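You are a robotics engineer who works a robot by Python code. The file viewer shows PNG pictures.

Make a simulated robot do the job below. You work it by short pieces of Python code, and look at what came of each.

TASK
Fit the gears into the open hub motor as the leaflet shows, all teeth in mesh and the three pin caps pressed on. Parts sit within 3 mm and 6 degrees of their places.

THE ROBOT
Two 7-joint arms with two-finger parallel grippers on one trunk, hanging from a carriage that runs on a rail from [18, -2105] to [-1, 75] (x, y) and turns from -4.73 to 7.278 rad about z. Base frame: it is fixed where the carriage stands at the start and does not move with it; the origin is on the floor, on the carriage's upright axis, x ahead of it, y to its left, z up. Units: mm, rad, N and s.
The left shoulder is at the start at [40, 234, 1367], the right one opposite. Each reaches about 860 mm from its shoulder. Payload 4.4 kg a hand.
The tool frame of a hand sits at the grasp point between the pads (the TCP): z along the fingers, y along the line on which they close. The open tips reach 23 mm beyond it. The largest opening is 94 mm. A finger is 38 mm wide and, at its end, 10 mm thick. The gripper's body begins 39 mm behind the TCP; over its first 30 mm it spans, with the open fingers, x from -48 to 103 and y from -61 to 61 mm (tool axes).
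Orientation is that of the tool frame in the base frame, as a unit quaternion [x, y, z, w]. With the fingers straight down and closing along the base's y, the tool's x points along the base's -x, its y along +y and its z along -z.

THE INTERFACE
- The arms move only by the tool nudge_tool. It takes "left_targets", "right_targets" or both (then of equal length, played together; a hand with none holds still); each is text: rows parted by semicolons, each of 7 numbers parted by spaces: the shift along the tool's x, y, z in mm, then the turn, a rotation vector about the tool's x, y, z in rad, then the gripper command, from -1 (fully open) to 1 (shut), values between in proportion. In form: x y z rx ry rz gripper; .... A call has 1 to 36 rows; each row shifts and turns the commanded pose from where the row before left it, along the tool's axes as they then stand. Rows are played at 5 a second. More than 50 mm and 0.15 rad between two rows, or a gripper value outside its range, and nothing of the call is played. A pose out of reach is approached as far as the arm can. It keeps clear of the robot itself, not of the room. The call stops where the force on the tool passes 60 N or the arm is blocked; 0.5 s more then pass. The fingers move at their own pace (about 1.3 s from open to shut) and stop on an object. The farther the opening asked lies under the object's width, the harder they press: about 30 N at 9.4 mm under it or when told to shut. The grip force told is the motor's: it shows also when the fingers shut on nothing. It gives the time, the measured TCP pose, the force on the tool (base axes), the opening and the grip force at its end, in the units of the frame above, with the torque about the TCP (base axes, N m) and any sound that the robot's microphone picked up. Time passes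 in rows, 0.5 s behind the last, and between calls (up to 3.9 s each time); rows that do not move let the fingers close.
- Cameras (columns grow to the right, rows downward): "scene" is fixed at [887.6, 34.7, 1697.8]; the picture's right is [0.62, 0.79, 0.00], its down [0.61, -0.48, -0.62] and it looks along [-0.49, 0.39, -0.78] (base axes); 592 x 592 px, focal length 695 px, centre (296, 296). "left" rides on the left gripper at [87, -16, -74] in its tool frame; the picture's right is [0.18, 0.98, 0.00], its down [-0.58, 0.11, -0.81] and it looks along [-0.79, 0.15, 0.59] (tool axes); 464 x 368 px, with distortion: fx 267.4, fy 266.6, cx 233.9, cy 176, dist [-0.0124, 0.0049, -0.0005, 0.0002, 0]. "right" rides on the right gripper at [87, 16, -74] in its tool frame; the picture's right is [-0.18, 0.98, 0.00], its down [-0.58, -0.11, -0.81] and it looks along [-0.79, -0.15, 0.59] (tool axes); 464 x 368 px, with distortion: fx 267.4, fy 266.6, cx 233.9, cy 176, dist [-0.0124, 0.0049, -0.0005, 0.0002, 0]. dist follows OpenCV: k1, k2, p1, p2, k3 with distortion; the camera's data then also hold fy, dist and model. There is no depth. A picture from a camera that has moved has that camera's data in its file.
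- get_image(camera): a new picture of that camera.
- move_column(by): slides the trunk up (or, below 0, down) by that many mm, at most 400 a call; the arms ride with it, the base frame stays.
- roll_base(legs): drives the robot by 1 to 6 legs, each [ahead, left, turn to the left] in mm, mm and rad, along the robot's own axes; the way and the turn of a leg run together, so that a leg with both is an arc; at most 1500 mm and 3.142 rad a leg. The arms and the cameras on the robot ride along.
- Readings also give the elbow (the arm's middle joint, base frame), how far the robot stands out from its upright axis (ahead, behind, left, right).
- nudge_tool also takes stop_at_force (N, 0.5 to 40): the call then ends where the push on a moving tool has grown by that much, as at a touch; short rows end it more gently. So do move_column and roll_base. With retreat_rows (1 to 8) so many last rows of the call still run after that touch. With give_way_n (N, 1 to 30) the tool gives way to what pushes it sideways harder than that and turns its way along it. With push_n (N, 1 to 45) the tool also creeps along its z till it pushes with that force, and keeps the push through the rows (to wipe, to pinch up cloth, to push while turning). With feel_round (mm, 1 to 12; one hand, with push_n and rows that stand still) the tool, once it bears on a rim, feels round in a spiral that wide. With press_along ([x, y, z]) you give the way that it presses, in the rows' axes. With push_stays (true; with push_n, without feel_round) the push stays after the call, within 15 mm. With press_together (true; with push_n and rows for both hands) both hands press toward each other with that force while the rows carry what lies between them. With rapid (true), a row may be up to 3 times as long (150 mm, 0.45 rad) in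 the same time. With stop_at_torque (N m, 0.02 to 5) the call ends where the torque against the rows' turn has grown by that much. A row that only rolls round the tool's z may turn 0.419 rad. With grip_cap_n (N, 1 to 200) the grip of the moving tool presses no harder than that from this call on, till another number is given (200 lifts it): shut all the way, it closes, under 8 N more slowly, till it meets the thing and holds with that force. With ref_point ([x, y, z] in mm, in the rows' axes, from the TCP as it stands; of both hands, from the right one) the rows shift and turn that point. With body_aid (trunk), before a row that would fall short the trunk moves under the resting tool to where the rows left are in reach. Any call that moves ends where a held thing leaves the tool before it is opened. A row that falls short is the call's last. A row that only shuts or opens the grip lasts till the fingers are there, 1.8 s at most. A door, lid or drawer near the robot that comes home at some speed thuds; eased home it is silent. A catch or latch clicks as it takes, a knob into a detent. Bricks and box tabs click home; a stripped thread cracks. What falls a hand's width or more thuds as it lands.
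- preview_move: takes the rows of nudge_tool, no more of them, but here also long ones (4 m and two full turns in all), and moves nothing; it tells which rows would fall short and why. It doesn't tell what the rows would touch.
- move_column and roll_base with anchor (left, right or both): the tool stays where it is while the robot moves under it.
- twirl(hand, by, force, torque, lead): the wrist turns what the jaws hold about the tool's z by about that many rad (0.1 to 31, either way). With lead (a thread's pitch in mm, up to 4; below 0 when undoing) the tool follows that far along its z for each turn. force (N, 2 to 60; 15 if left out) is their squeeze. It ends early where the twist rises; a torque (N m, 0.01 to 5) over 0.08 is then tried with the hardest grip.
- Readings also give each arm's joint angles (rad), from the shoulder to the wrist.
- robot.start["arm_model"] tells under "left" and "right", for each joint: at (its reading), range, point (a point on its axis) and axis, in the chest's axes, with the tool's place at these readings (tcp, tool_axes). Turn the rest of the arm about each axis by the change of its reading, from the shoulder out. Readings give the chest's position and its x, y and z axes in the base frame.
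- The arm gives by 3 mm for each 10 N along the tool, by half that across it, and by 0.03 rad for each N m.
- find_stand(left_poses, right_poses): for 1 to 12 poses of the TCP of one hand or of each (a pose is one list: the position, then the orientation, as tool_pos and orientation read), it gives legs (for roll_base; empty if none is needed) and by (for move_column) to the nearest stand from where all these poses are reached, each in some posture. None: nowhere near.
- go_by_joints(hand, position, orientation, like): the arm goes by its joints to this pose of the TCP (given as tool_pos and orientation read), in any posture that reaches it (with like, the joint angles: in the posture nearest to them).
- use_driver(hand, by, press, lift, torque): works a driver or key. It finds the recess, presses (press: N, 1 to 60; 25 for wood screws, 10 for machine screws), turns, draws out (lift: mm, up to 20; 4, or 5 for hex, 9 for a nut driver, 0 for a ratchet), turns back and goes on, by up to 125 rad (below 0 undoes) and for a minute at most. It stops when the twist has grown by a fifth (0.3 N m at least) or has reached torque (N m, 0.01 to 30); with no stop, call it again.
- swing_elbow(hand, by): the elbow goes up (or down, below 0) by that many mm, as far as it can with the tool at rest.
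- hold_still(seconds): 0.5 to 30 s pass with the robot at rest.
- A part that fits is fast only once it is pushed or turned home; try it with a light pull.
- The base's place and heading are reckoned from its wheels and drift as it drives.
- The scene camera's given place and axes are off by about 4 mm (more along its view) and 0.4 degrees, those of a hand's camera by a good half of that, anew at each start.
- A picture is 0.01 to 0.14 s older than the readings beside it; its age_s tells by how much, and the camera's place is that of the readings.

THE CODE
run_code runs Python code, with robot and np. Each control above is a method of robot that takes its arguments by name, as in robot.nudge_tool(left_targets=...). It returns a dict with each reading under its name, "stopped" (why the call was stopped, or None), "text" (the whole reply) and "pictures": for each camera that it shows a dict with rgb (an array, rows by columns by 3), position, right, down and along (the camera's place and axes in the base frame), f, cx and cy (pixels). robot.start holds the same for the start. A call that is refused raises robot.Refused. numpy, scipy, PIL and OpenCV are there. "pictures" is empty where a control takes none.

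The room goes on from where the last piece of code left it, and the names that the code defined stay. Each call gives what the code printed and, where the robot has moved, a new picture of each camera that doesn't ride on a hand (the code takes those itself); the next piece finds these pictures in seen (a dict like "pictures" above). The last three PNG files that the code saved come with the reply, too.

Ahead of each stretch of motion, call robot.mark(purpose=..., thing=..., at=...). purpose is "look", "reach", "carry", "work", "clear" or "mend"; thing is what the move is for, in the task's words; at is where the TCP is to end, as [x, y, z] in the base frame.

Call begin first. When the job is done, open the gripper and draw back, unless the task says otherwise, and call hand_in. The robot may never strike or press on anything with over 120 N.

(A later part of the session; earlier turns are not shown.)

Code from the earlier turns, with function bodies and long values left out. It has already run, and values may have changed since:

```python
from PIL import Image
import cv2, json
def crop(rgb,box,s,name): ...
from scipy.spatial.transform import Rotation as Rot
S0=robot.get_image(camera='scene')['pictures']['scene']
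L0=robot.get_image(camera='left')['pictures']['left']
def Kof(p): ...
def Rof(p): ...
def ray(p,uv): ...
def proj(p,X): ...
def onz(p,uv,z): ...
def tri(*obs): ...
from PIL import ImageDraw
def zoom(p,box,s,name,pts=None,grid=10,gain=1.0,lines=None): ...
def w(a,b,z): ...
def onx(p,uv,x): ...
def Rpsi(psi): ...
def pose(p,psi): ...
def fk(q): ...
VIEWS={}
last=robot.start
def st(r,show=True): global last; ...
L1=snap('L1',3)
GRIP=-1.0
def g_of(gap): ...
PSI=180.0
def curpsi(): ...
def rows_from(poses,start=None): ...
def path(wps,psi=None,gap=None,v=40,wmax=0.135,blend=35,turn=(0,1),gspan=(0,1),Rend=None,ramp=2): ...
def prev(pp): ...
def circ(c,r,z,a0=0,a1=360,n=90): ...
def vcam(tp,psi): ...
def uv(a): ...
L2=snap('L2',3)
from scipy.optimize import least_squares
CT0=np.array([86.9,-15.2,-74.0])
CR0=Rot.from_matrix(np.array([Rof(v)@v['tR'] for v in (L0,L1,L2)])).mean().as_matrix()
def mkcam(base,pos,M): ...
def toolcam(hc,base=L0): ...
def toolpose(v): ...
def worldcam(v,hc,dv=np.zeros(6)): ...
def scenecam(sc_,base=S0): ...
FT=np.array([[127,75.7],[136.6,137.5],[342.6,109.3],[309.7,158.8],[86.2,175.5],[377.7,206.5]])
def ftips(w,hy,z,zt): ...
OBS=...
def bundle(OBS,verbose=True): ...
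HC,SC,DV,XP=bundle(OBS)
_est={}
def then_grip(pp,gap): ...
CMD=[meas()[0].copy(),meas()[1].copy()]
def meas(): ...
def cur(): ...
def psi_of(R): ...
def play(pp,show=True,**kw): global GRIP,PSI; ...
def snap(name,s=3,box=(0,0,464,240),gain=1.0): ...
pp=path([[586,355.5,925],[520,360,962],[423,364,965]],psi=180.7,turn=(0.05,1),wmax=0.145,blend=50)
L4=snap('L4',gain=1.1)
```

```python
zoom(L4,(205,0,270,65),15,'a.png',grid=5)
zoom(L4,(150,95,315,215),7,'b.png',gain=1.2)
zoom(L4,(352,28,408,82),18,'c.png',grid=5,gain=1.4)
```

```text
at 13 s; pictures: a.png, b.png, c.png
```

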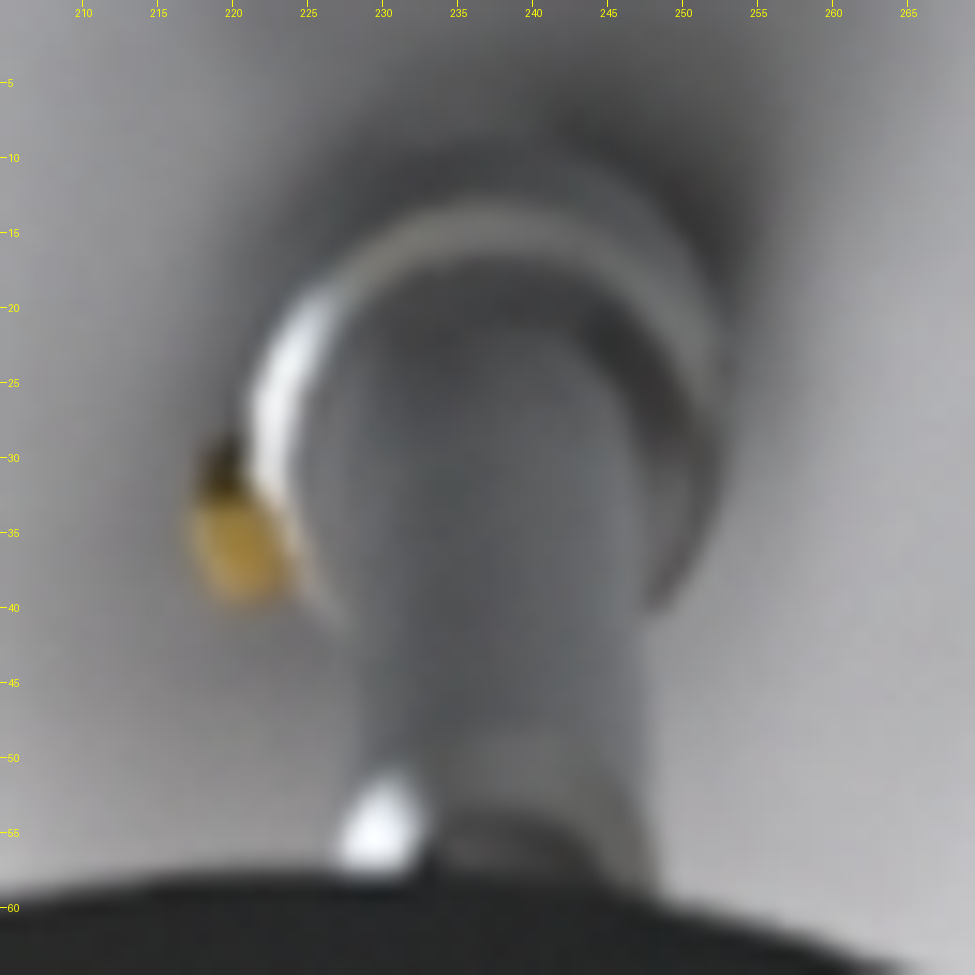

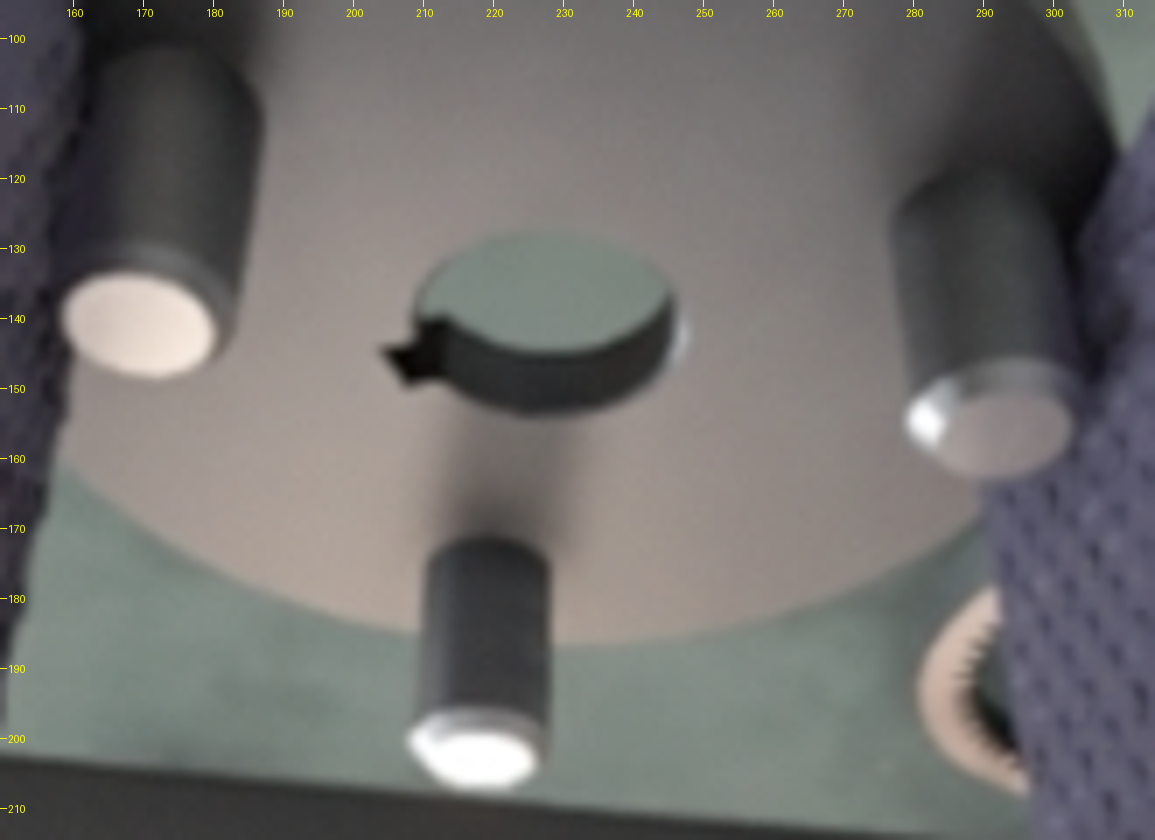

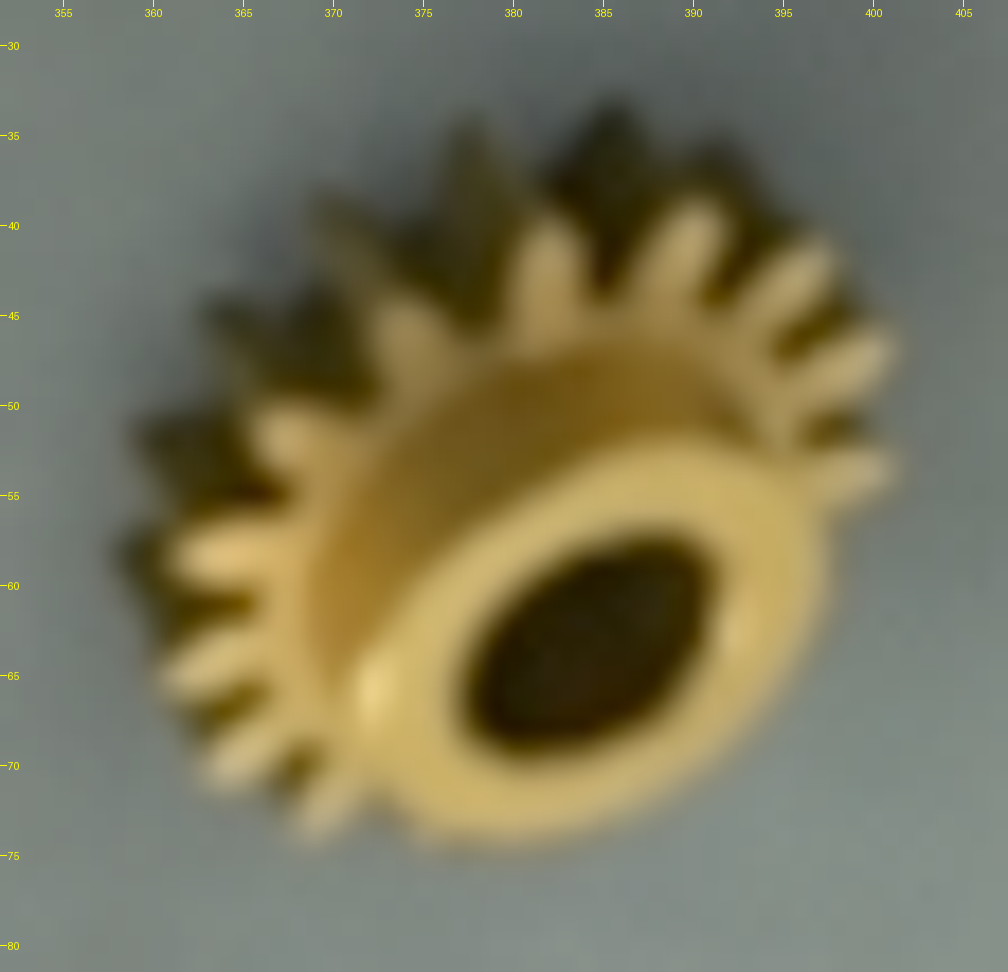

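```python
OBS['pinA']['L3']=(292.3,155.8);OBS['pinB']['L3']=(217.9,202.8);OBS['pinC']['L3']=(169.2,141);OBS['hole']['L3']=(227.5,141.2)
OBS['b2']['L3']=(451.3,156.2)
OBS['sun']['L4']=(384.3,63.3);OBS['cap2']['L4']=(372.8,131.2)
OBS['key']={'S':(261.4,350.2),'L4':(220.5,36.2)}
OBS['boss']={'S':(264.4,343.8),'L4':(237.4,30),'L1':(54.8,39.3)}
OBS['cap1']['S']=(264,452.9)
HC,SC,DV,XP=bundle(OBS);SCAM=scenecam(SC)
def W(n): return worldcam(VIEWS[n],HC,DV.get(n,np.zeros(6)))
def rect(cam,c,z,half,ppm=16,gain=1.0):
    n=int(2*half*ppm); a=(np.arange(n)+.5)/ppm-half
    X,Y=np.meshgrid(c[0]+a,c[1]-a)
    q=(np.stack([X,Y,np.full_like(X,z)],-1)-cam['position'])@Rof(cam).T
    x=q[...,0]/q[...,2];y=q[...,1]/q[...,2];k1,k2,p1,p2,_=cam.get('dist',np.zeros(5));r2=x*x+y*y;d=1+k1*r2+k2*r2*r2
    u=(x*d+2*p1*x*y+p2*(r2+2*x*x))*cam['f']+cam['cx'];v=(y*d+p1*(r2+2*y*y)+2*p2*x*y)*cam.get('fy',cam['f'])+cam['cy']
    im=cv2.remap(cam['rgb'],u.astype(np.float32),v.astype(np.float32),cv2.INTER_CUBIC)
    return (255*(im/255.)**(1/gain)).astype(np.uint8)
def rectim(cam,c,z,half,ppm=16,gain=1.0,circles=(),rays=(),polys=()):
    im=Image.fromarray(rect(cam,c,z,half,ppm,gain));d=ImageDraw.Draw(im);m=half*ppm
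    for r in circles: d.ellipse([m-r*ppm,m-r*ppm,m+r*ppm,m+r*ppm],outline=(255,0,0))
    for a in rays: e=uv(a)*half*ppm; d.line([m,m,m+e[0],m-e[1]],fill=(0,255,0))
    for P_ in polys: d.line([(m+(x-c[0])*ppm,m-(y-c[1])*ppm) for x,y in np.array(P_)[:,:2]],fill=(0,200,255))
    return im
def side(ims,name):
    o=Image.new('RGB',(sum(i.width for i in ims),max(i.height for i in ims)));x=0
    for i in ims: o.paste(i,(x,0));x+=i.width
    o.save(name)
hb=XP['boss'];k=XP['key']-hb;print('key angle',np.degrees(np.arctan2(k[1],k[0])),np.linalg.norm(k[:2]))
side([rectim(c,hb,hb[2],17,14,circles=[6,10],rays=[-59.3]) for c in (W('L4'),SCAM,W('L1'))],'a.png')
side([rectim(c,XP['sun'],XP['sun'][2],17,14,circles=[6,11]) for c in (W('L4'),SCAM,W('L1'))],'b.png')
side([rectim(c,XP['hole'],XP['hole'][2],17,14,gain=1.5,circles=[10],rays=[54.3]) for c in (W('L2'),W('L3'))]+[rectim(W('L1'),XP['shaft'],XP['shaft'][2],17,14,circles=[6])],'c.png')
```

```text
tips [[0.2, -0.5], [-0.3, 0.0], [-0.4, 0.1], [0.0, 0.5], [0.0, 0.6], [0.0, -0.7]]
L0 {'cap1': [-0.3, -0.1], 'cap2': [-0.1, -0.5], 'b3': [-0.0, -0.2], 'pinA': [0.5, -0.0], 'pinB': [0.3, 0.1], 'pinC': [0.0, 0.0], 'hole': [0.1, 0.2], 'ring': [-0.1, 0.7], 'leafc': [0.0, 0.0]}
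L1 {'cap1': [-0.1, -0.1], 'cap2': [-0.1, -0.1], 'b3': [-0.0, 0.1], 'ring': [0.2, -0.2], 'leafc': [-0.2, -0.1], 'sun': [-0.0, 0.2], 'shaft': [0.0, 0.0], 'boss': [0.2, -0.1]}
L2 {'cap1': [-0.0, 0.1], 'b3': [-0.1, 0.1], 'b2': [-0.1, -0.0], 'pinA': [0.3, -0.5], 'pinB': [-0.0, -0.0], 'pinC': [0.1, 0.1], 'hole': [-0.2, 0.0]}
L3 {'b2': [0.1, -0.0], 'pinA': [-0.0, 0.2], 'pinB': [0.1, 0.1], 'pinC': [-0.2, -0.1], 'hole': [0.2, -0.1]}
L4 {'cap2': [0.3, 0.4], 'sun': [-0.0, -0.2], 'key': [0.0, 0.0], 'boss': [-0.1, 0.1]}
S {'cap1': [0.3, 0.4], 'cap2': [0.0, 0.4], 'b3': [0.0, 0.1], 'b2': [0.2, -0.2], 'pinA': [0.5, -0.1], 'pinB': [-0.1, 0.1], 'pinC': [-0.3, -0.2], 'hole': [-0.2, -0.0], 'ring': [-0.2, 0.0], 'leafc': [0.2, -0.1], 'sun': [0.1, -0.1], 'shaft': [-0.1, -0.0], 'key': [-0.0, 0.0], 'boss': [-0.2, -0.1]}
hc [ 1.27 -1.5  -0.33] [-0.12  0.07 -0.15] sd [0.81 0.28 0.83] [0.1  0.14 0.12] sc [ 0.15  3.82 -2.  ] [ 0.42 -0.3  -0.15] f [ 18.25  47.43  23.   -28.02]
L0 [-0.11  0.2  -0.02] [0.03 0.01 0.02]
L1 [ 0.06  0.02 -0.2 ] [-0.01  0.02 -0.02]
L2 [ 0.1  -0.03 -0.31] [ 0.01 -0.01 -0.02]
L3 [-0.11 -0.29  0.31] [-0.01  0.01  0.01]
L4 [0.05 0.05 0.25] [ 0.03 -0.01  0.03]
cap1 [527.94 277.06 809.05]
cap2 [522.21 554.59 809.24]
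b3 [473.65 425.94 812.58]
b2 [474.61 304.79 812.63]
pinA [561.29 343.87 827.65]
pinB [566.88 399.94 827.95]
pinC [612.73 366.8  828.18]
hole [580.65 369.6  808.68]
ring [645.71 545.56 811.95]
leafc [623.69 631.45 804.45]
sun [435.24 502.44 821.48]
shaft [413.41 364.42 900.78]
key [419.27 354.54 865.5 ]
boss [413.03 364.35 866.21]
key angle -57.52945637263494 11.62946068039698
at 13 s; pictures: a.png, b.png, c.png
```

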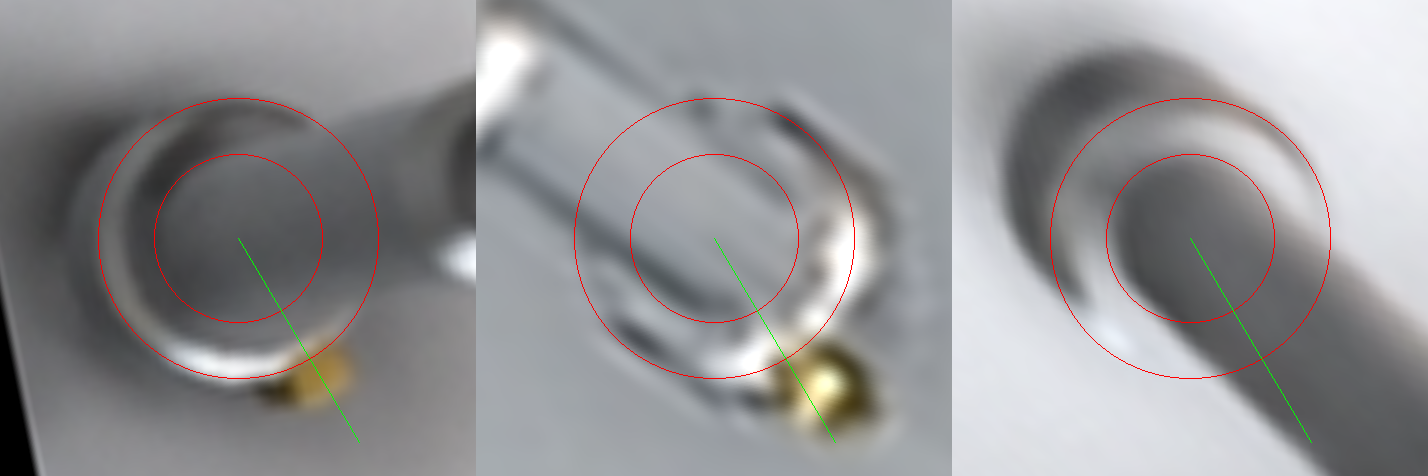

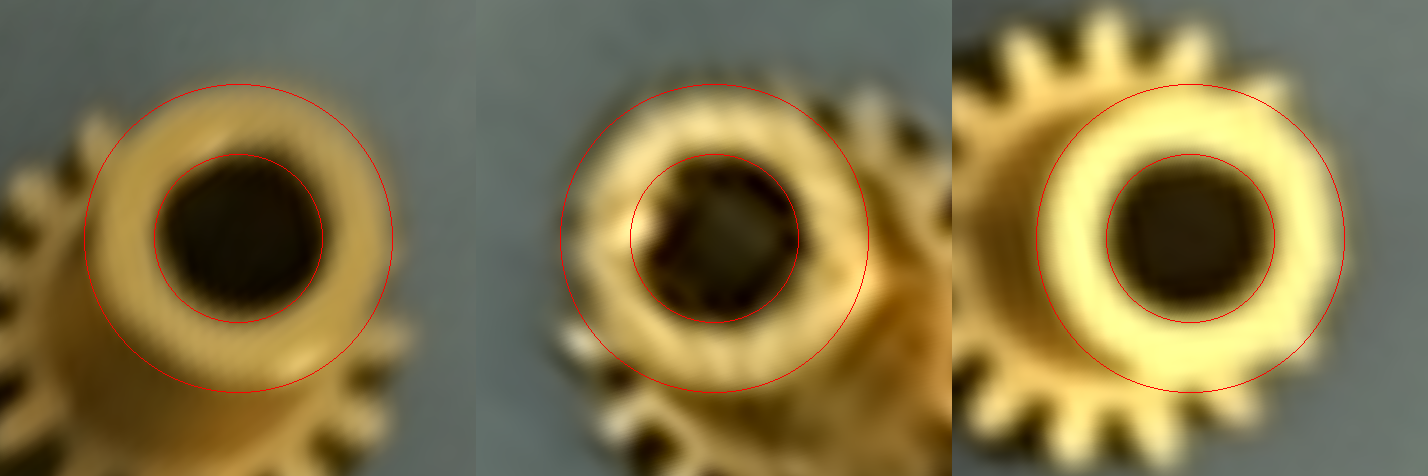

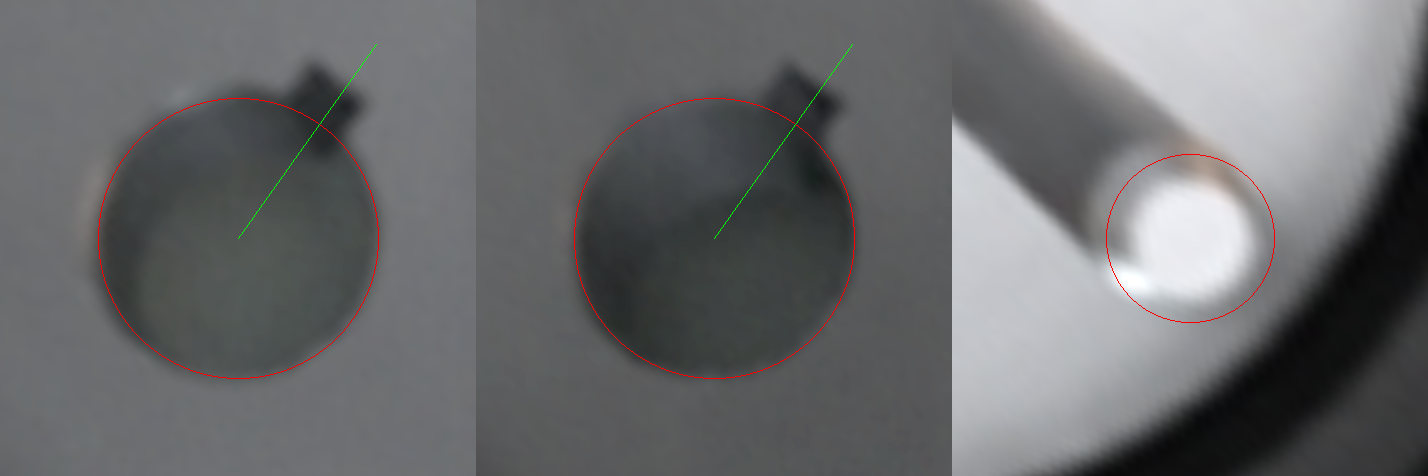

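```python
c3=W('L3');hc_=np.mean([XP[k] for k in('pinA','pinB','pinC')],0);hc_[2]=808
hole_t=c3['R'].T@(hc_-c3['P']);print(hole_t)
HUB=np.array([413.2,364.4])
t=HUB-(Rpsi(181)@hole_t)[:2];print(t)
off=np.array([-0.9,-0.4,1.0])
robot.mark(purpose='carry',thing='planet carrier',at=[t[0],t[1],892])
play(path([np.r_[t,945]-off,np.r_[t,903]-off],psi=181.1,v=20,blend=20))
L5=snap('L5',gain=1.1)
zoom(L5,(190,105,265,185),13,'a.png',grid=5)
```

```text
[-16.05  -0.23  26.74]
[397.15 364.35]
t 14.3 pos [396.6 363.7 901.5] psi 181.15 tilt [ 0.   -0.23] F [-0.9 -0.1 -3.2] T [ 0.02  0.08 -0.04] gap 68.5 grip 29.9 
   q [ 0.65  1.21 -0.89  2.11  1.22 -1.54  0.81] elbow [ 145.2  577.4 1087.9] chest 1194.9 stopped None
   >> ["left joints allow a turn about the tool's z of: [3.84, -2.443]"]
   cmd [398.05 364.75 902.  ] 181.10 meas-cmd [-1.45 -1.05 -0.5 ]
L5 pose [396.22 363.88 902.2 ] psi 181.15 tilt [-0.01 -0.22] cam-in-tool [ 87.61 -14.85 -75.44] pose-cmd [-1.82 -0.87  0.2 ]
at 14 s; pictures: scene, L5.png, a.png
```

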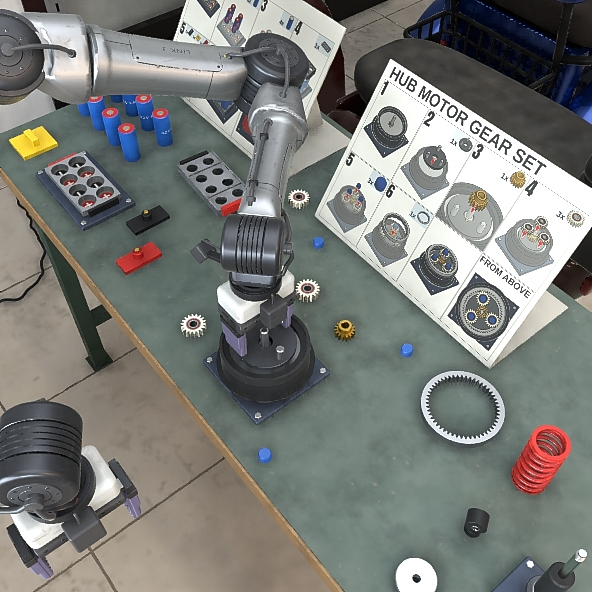

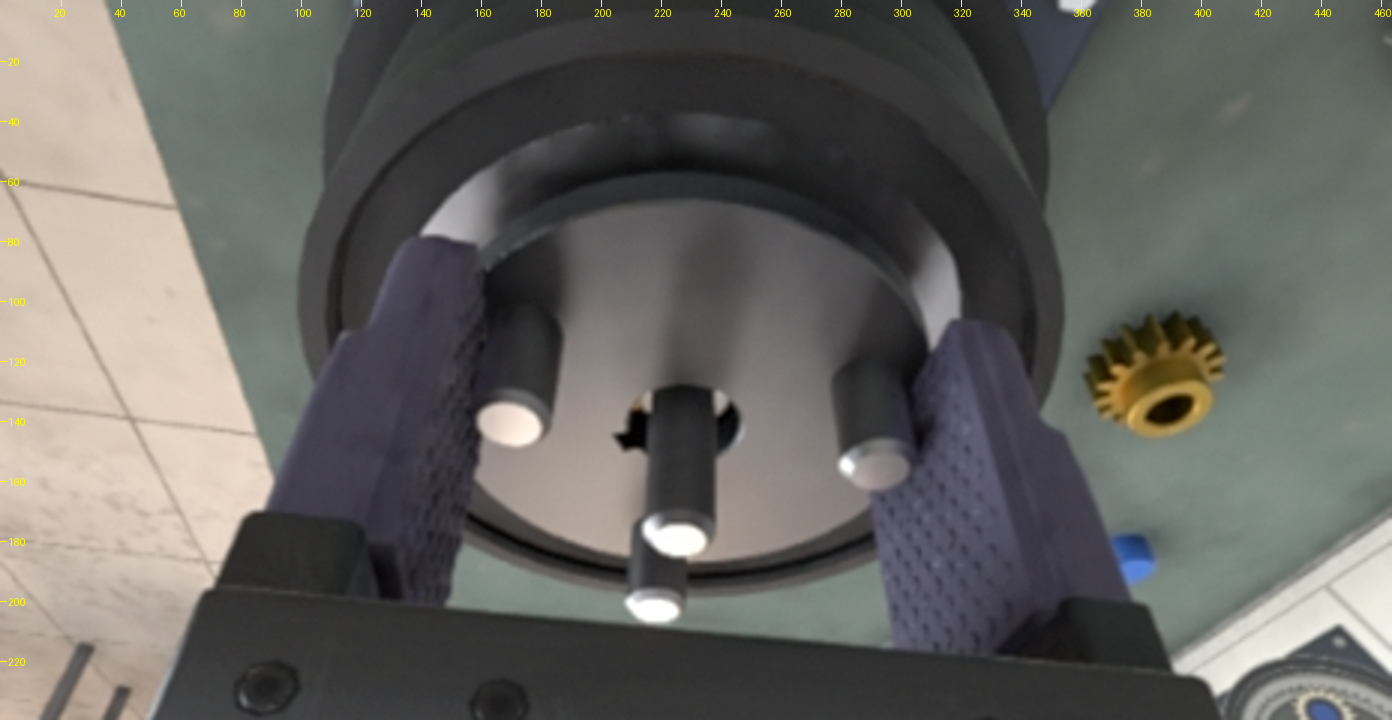

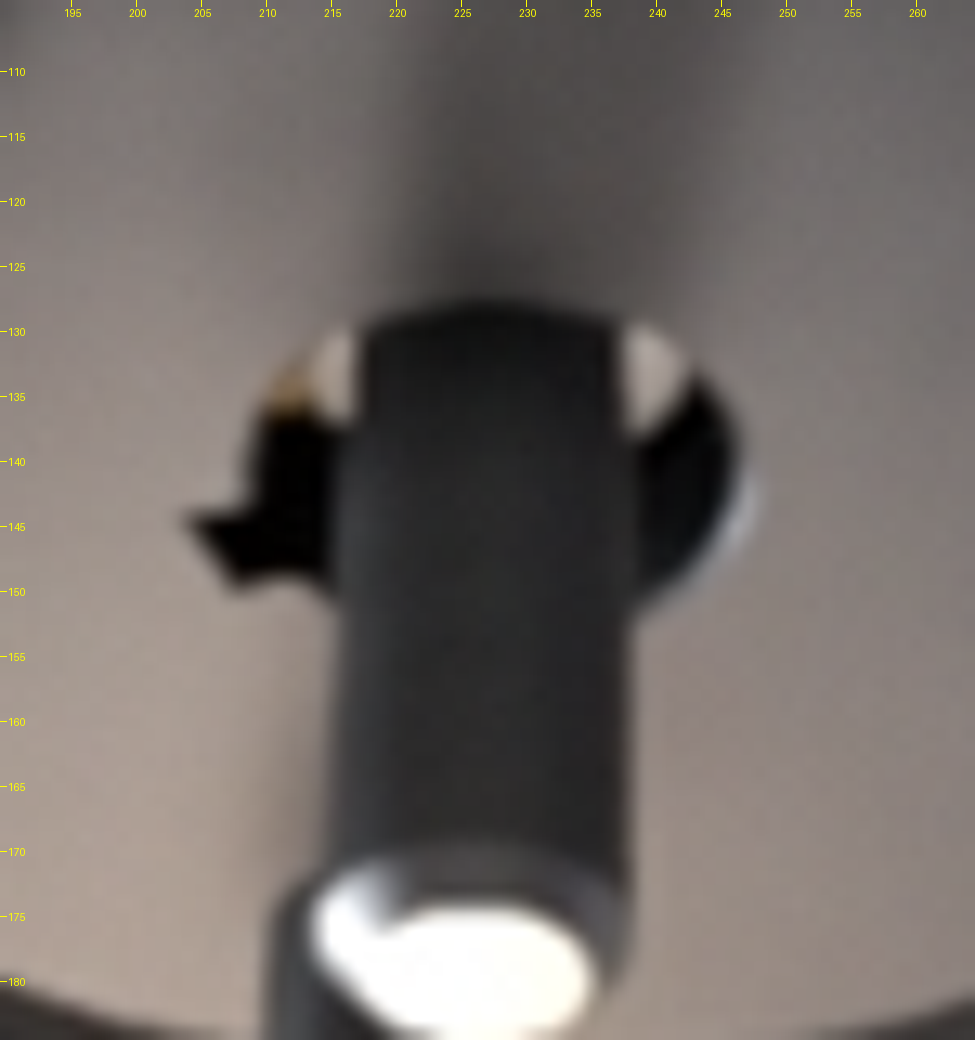

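```python
OBS['shaft']['L5']=(226.2,179.5);OBS['sun']['L5']=(389.7,136.3)
HC,SC,DV,XP=bundle(OBS,False);SCAM=scenecam(SC)
print(HC[:3],XP['shaft'],XP['boss'],XP['sun'],DV['L5'],DV['L4'])
c5=W('L5');print('hole now',c5['P']+c5['R']@hole_t)
from scipy.ndimage import map_coordinates, gaussian_filter1d
def lum(cam,ch=None):
    a=cam['rgb'].astype(float); return a.mean(2) if ch is None else a@np.array(ch,float)
def edges(cam,c,r,z,arcs,sign=0,w=2.5,ch=None,thr=1.0,step=3):
    G=lum(cam,ch);out=[]
    for a0,a1 in arcs:
        n=int((a1-a0)/step)+1
        A=proj(cam,circ(c,r,z,a0,a1,n));B=proj(cam,circ(c,r,z,a0+.5,a1+.5,n));O=proj(cam,circ(c,r+.5,z,a0,a1,n))
        for p,b,o in zip(A,B,O):
            if not(3<p[0]<G.shape[1]-4 and 3<p[1]<G.shape[0]-4): continue
            t=(b-p)/np.linalg.norm(b-p);nn=np.array([-t[1],t[0]]);nn*=np.sign(nn@(o-p))
            s=np.arange(-w-1.5,w+1.51,.1)
            pr=np.mean([map_coordinates(G,[p[1]+s*nn[1]+k*t[1],p[0]+s*nn[0]+k*t[0]],order=1) for k in(-1,0,1)],0)
            d=gaussian_filter1d(pr,6,order=1)*10;d=np.abs(d) if sign==0 else d*sign
            d=d[15:-15];i=int(np.argmax(d))
            if 0<i<len(d)-1 and d[i]>thr: out.append(p+s[15+i]*nn)
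    return np.array(out)
def fitcirc(cam,E,c,r,z,free='xyr'):
    x0=np.array([c[0],c[1],r,z],float);idx=['xyrz'.index(k) for k in free]
    def f(v):
        x=x0.copy();x[idx]=v;return np.linalg.norm(onz(cam,E,x[3])[:,:2]-x[:2],axis=1)-x[2]
    s=least_squares(f,x0[idx],loss='soft_l1',f_scale=.15);x0[idx]=s.x
    return x0,round(float(np.median(np.abs(s.fun))),3),len(E)
def hublines(c): return [proj(c,circ(HUB,52,866)),proj(c,circ(HUB,52,860)),proj(c,circ(HUB,60.5,870)),proj(c,circ(HUB,66,870))]
zoom(c5,(90,0,370,210),5,'a.png',gain=2.0,lines=hublines(c5))
zoom(W('L4'),(110,0,370,110),5,'b.png',gain=2.0,lines=hublines(W('L4')))
zoom(SCAM,(210,298,320,390),10,'c.png',gain=2.0,lines=hublines(SCAM))
```

```text
[ 1.37 -1.51 -0.47] [413.52 364.06 900.51] [412.96 364.2  866.09] [435.11 502.43 821.21] [ 0.12  0.21  0.13  0.   -0.   -0.  ] [ 0.02 -0.05  0.2   0.   -0.    0.  ]
hole now [412.39 364.08 875.59]
at 14 s; pictures: a.png, b.png, c.png
```

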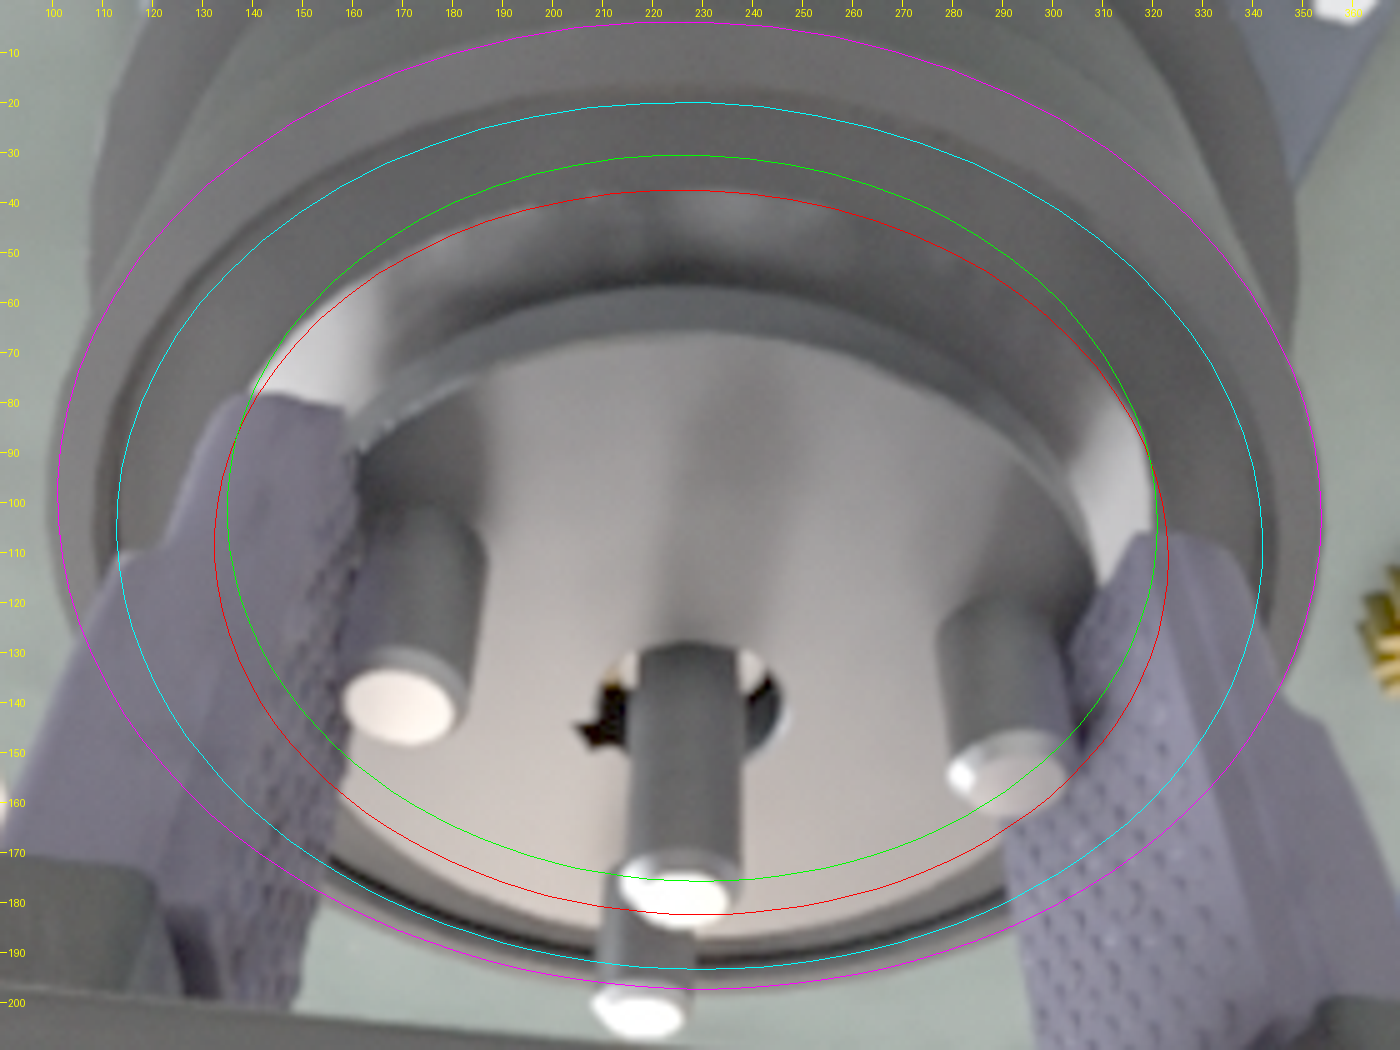

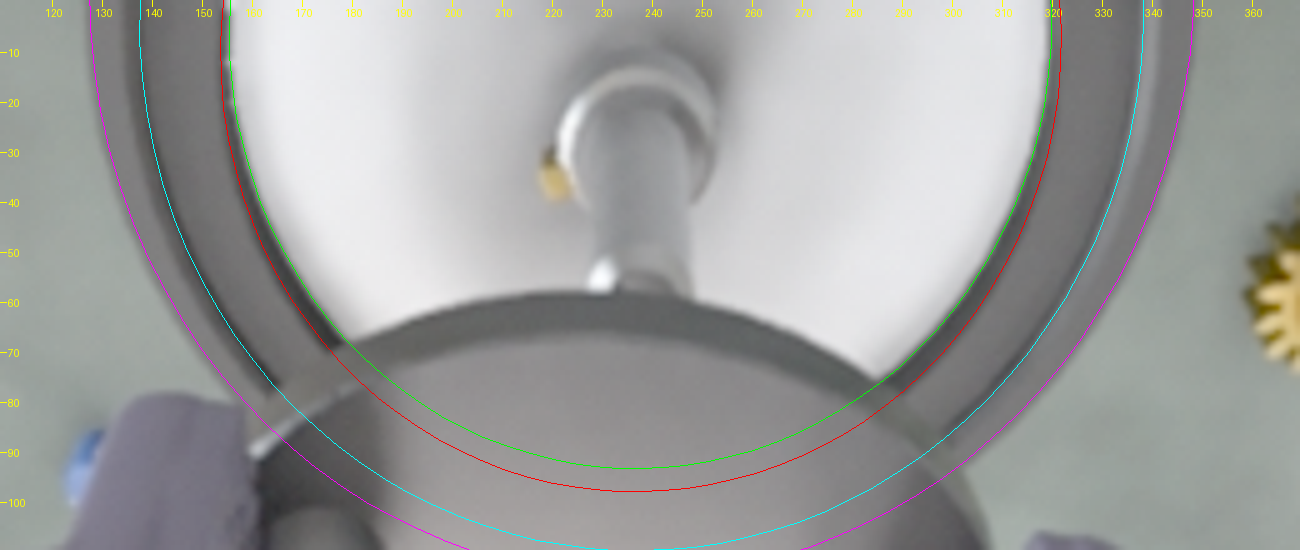

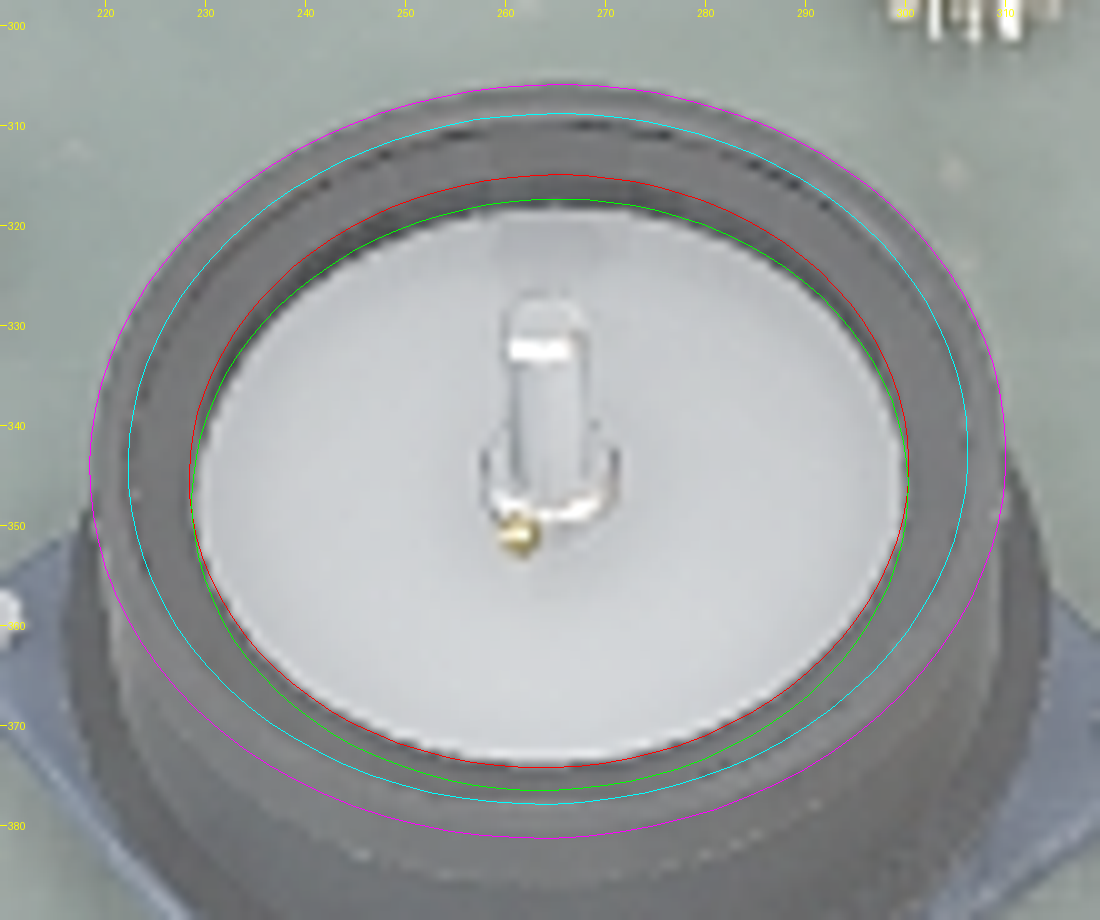

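```python
robot.mark(purpose='work',thing='planet carrier',at=[397.2,364,891])
p0=CMD[0].copy()
play(path([p0+[0.9,-0.1,-2.5],p0+[0.9,-0.1,-14]],v=2,blend=1,ramp=0),stop_at_force=10)
L6=snap('L6',gain=1.1)
zoom(L6,(190,105,265,205),10,'a.png',grid=5)
```

```text
t 15.7 pos [396.3 363.2 898.9] psi 181.14 tilt [-0.34 -0.46] F [-2.9 -0.6 -1.2] T [-0.02  0.11 -0.01] gap 68.5 grip 30.2 
   q [ 0.64  1.21 -0.89  2.1   1.23 -1.54  0.81] elbow [ 150.8  575.7 1084.3] chest 1194.8 stopped stopped in row 5 (left hand): the force on the tool changed by as much as was asked; the commanded pose now lies on the row's line, as far along as the tool got
   >> ["left joints allow a turn about the tool's z of: [3.84, -2.443]", "stopped in row 5 (left hand): the force on the tool changed by as much as was asked; the commanded pose now lies on the row's line, as far along as the tool got"]
   cmd [398.95 364.65 888.  ] 181.10 meas-cmd [-2.65 -1.45 10.9 ]
L6 pose [395.91 363.7  900.13] psi 181.14 tilt [-0.38 -0.4 ] cam-in-tool [ 87.56 -14.37 -76.56] pose-cmd [-3.04 -0.95 12.13]
at 16 s; pictures: scene, L6.png, a.png
```

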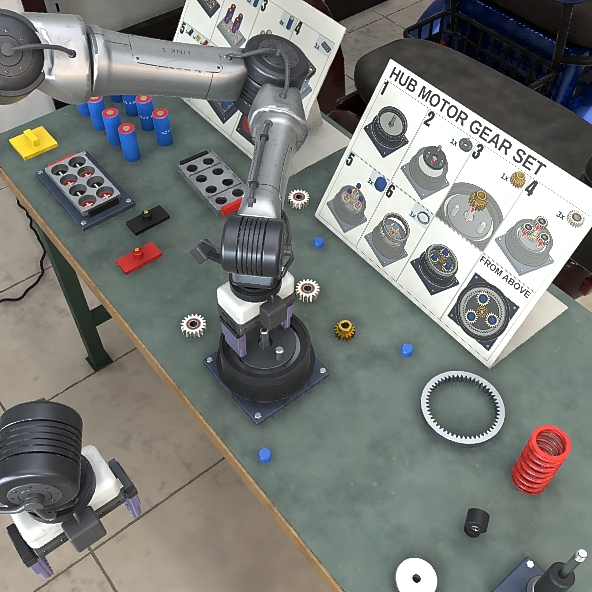

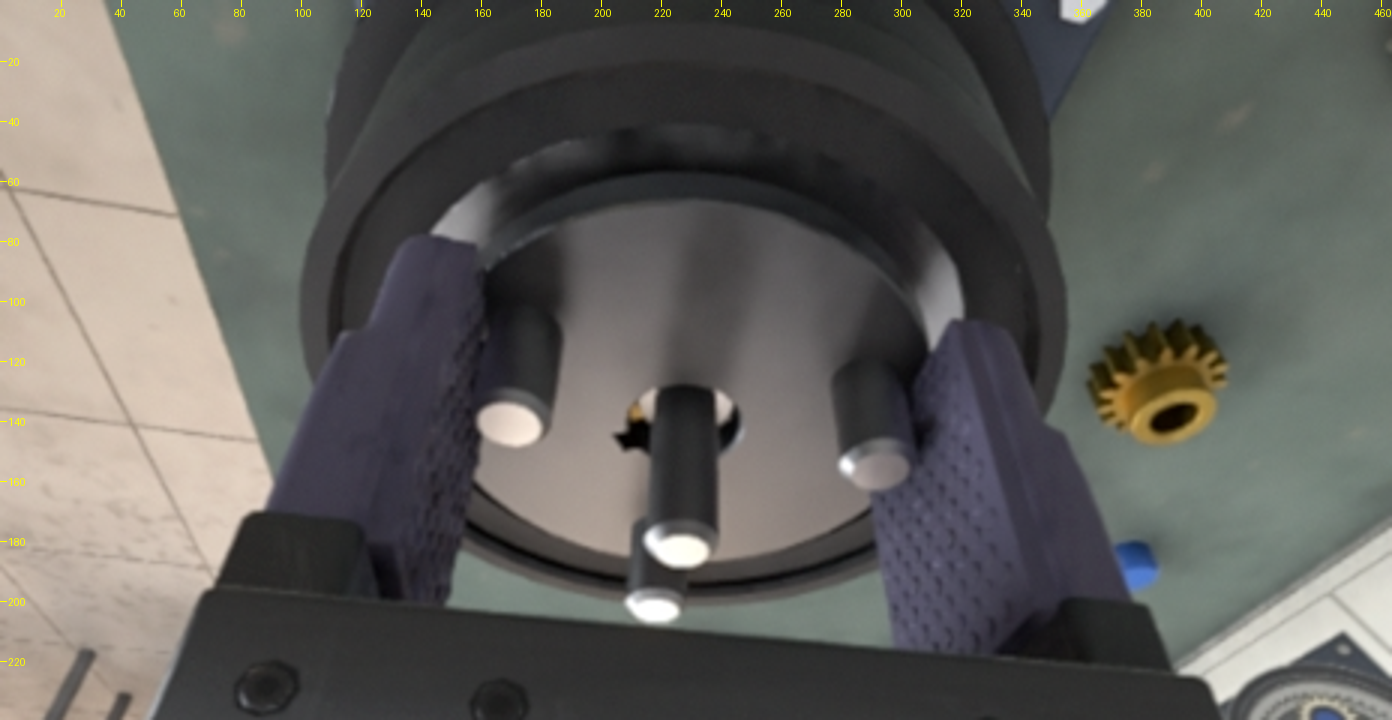

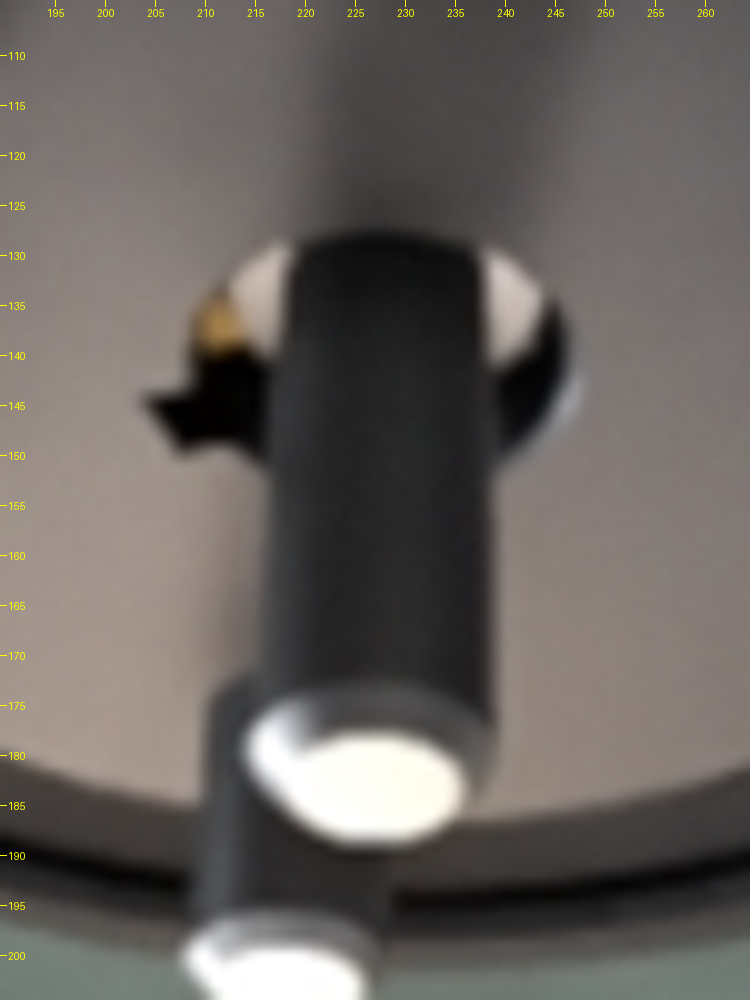

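```python
TC=toolcam(HC)
def tcam(n):
    "camera in a z-up frame fixed to the tool (x = -tool x, y = tool y, z = -tool z)"
    F=np.diag([-1.,1,-1]); t=toolcam(HC); return mkcam(VIEWS[n],F@t['position'],Rof(t)@F)
tc=tcam('L4')
# carrier pose in the tool from pin tops (known 33 mm circle)
pins=np.array([(292.3,155.8),(217.9,202.8),(169.2,141)])
def f(x): return (proj(tc,[[x[0]+33*np.cos(np.radians(x[3]+a)),x[1]+33*np.sin(np.radians(x[3]+a)),x[2]] for a in(120,0,-120)])-pins).ravel()
s=least_squares(f,[16,0,-7,0]);print('pins',s.x,s.fun)
def f(x): return (proj(tc,[[x[0]+x[2]*np.cos(np.radians(x[3]+a)),x[1]+x[2]*np.sin(np.radians(x[3]+a)),-6.8] for a in(120,0,-120)])-pins).ravel()
s=least_squares(f,[16,0,33,0]);print('pins',s.x,s.fun)
E=edges(tc,(16,0),44.5,-26.7,[(-60,-15),(10,55)]);print('top outline',fitcirc(tc,E,(16,0),44.5,-26.7))
E=edges(tc,(16,0),10,-26.7,[(-35,80)],sign=1,step=6);print('hole top',fitcirc(tc,E,(16,0),10,-26.7))
E=edges(tcam('L3'),(16,0),10,-26.7,[(-35,275)],sign=1,step=6);print('hole top L3',fitcirc(tc,E,(16,0),10,-26.7))
E=edges(tc,(16,0),10,-33.7,[(-35,60)],sign=-1,step=6);print('hole bottom',fitcirc(tc,E,(16,-.2),10,-33.7,'z'))
E=edges(tc,(16,0),44.5,-33.7,[(150,225)],sign=1,w=4);print('bottom outline',fitcirc(tc,E,(16,-.2),44.5,-33.7,'z'))
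for n in ['L5','L6']:
    c=W(n)
    E1=edges(c,HUB,52,866,[(125,140),(230,250)],sign=-1);E2=edges(c,HUB,66.3,870,[(-50,-15),(5,50),(100,125),(255,280)],sign=1,w=4)
    print(n,'ledge',fitcirc(c,E1,HUB,52,866,'xy'),'rim',fitcirc(c,E2,HUB,66.3,870),'hole',c['P']+c['R']@hole_t,'shaft',onz(c,(226.2,179.5) if n=='L5' else (227.1,183.3),900.5))
S6=scenecam(SC,seen['scene'])
c=W('L6');h=c['P']+c['R']@hole_t
zoom(S6,(210,290,320,390),10,'c.png',gain=2.0,lines=[proj(S6,circ(h,44.5,h[2])),proj(S6,circ(h,10,h[2])),proj(S6,circ(HUB,66.3,870))])
```

```text
pins [17.78 -0.03 -8.1   0.26] [-0.12  0.17  0.22  0.08 -0.05 -0.22]
pins [16.11 -0.29 32.48  0.26] [-0.12  0.17  0.22  0.08 -0.05 -0.22]
top outline (array([ 15.96,  -0.03,  44.33, -26.7 ]), 0.086, 31)
hole top (array([ 16.78,  -0.17,  10.  , -26.7 ]), 0.081, 20)
hole top L3 (array([ 16.03,  -0.18,  10.09, -26.7 ]), 0.145, 52)
hole bottom (array([ 16.  ,  -0.2 ,  10.  , -33.33]), 0.059, 16)
bottom outline (array([ 16. ,  -0.2,  44.5, -32.8]), 0.05, 25)
L5 ledge (array([412.89, 363.78,  52.  , 866.  ]), 0.128, 10) rim (array([414.06, 364.24,  66.93, 870.  ]), 0.196, 42) hole [412.39 364.08 875.59] shaft [413.53 364.02 900.5 ]
L6 ledge (array([412.87, 363.75,  52.  , 866.  ]), 0.155, 9) rim (array([412.78, 364.01,  66.4 , 870.  ]), 0.999, 45) hole [411.78 363.6  873.28] shaft [412.95 364.09 900.5 ]
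at 16 s; pictures: c.png
```

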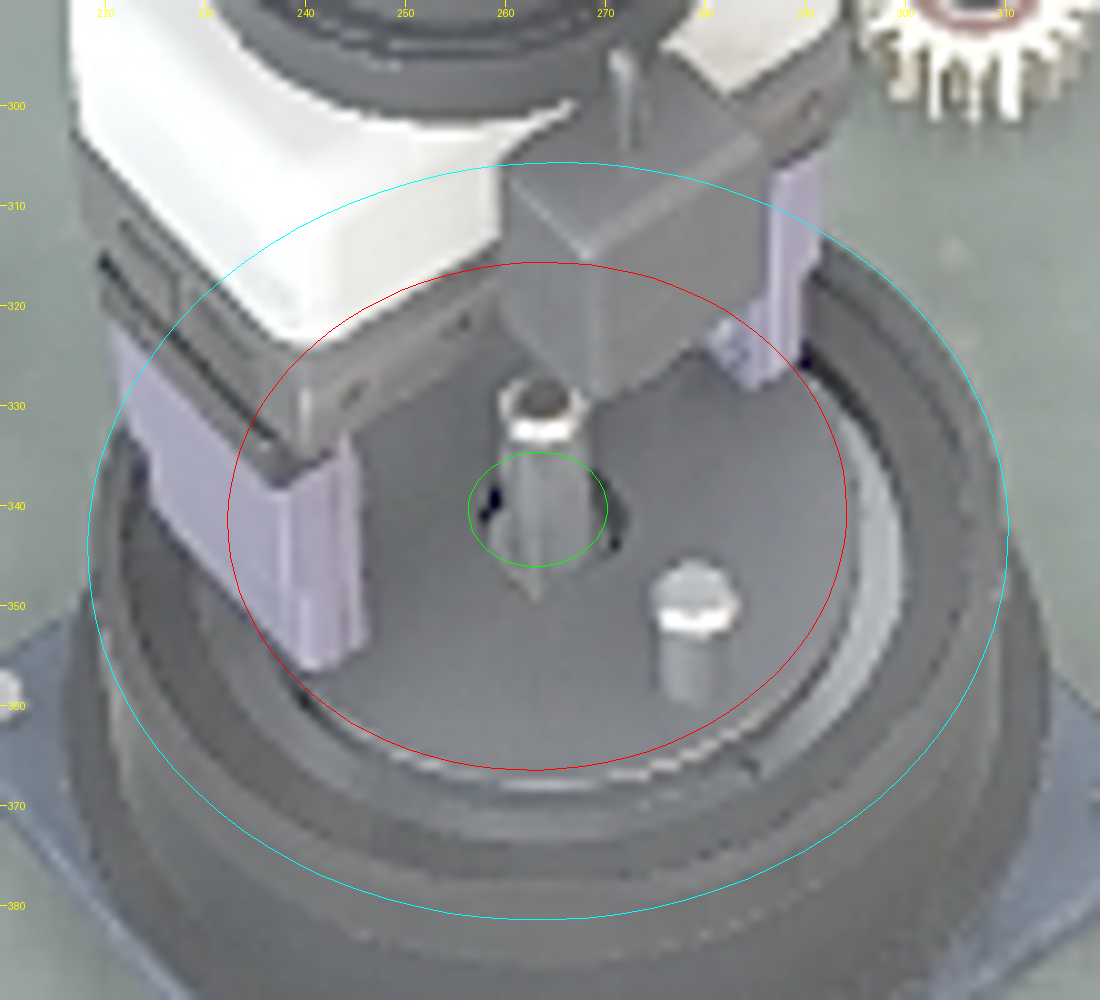

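```python
SS={'S6':seen['scene']}
E=edges(S6,(413.5,364),45,871.5,[(-100,45)],sign=-1,w=2.0);
Eo=edges(S6,HUB,66.5,870,[(40,85),(205,250)],sign=1,w=2.5)
Ef=edges(SCAM,HUB,52,858.5,[(60,220)],sign=-1);En=edges(SCAM,HUB,52,866,[(-120,40)],sign=-1)
print('floor far',fitcirc(SCAM,Ef,HUB,52,858.5),'ledge near',fitcirc(SCAM,En,HUB,52,866))
Eo0=edges(SCAM,HUB,66.5,870,[(50,235)],sign=1);print('rim',fitcirc(SCAM,Eo0,HUB,66.5,870))
print('carrier',fitcirc(S6,E,(413.5,364),45,871.5))
print('pin top',onz(S6,(278.9,348),891.5))
zoom(S6,(240,320,305,378),16,'a.png',gain=1.5,grid=5,pts=E)
c=W('L6')
side([rectim(S6,HUB,871.5,17,16,gain=1.5,circles=[10.2],rays=[-58.5]),rectim(c,HUB,866,17,16,gain=1.5,circles=[10.2],rays=[-58.5])],'b.png')
# key top in the L4 picture
c4=W('L4');side([rectim(c4,XP['boss'],866,17,30,gain=1.0,circles=[8.7,10],rays=[-58.5])],'c.png')
```

```text
floor far (array([413.23, 364.61,  51.34, 858.5 ]), 0.121, 54) ledge near (array([412.75, 364.73,  51.85, 866.  ]), 0.079, 54)
rim (array([413.01, 364.68,  65.74, 870.  ]), 0.076, 62)
carrier (array([417.08, 362.46,  42.26, 871.5 ]), 0.221, 48)
pin top [446.08 365.9  891.5 ]
at 16 s; pictures: a.png, b.png, c.png
```

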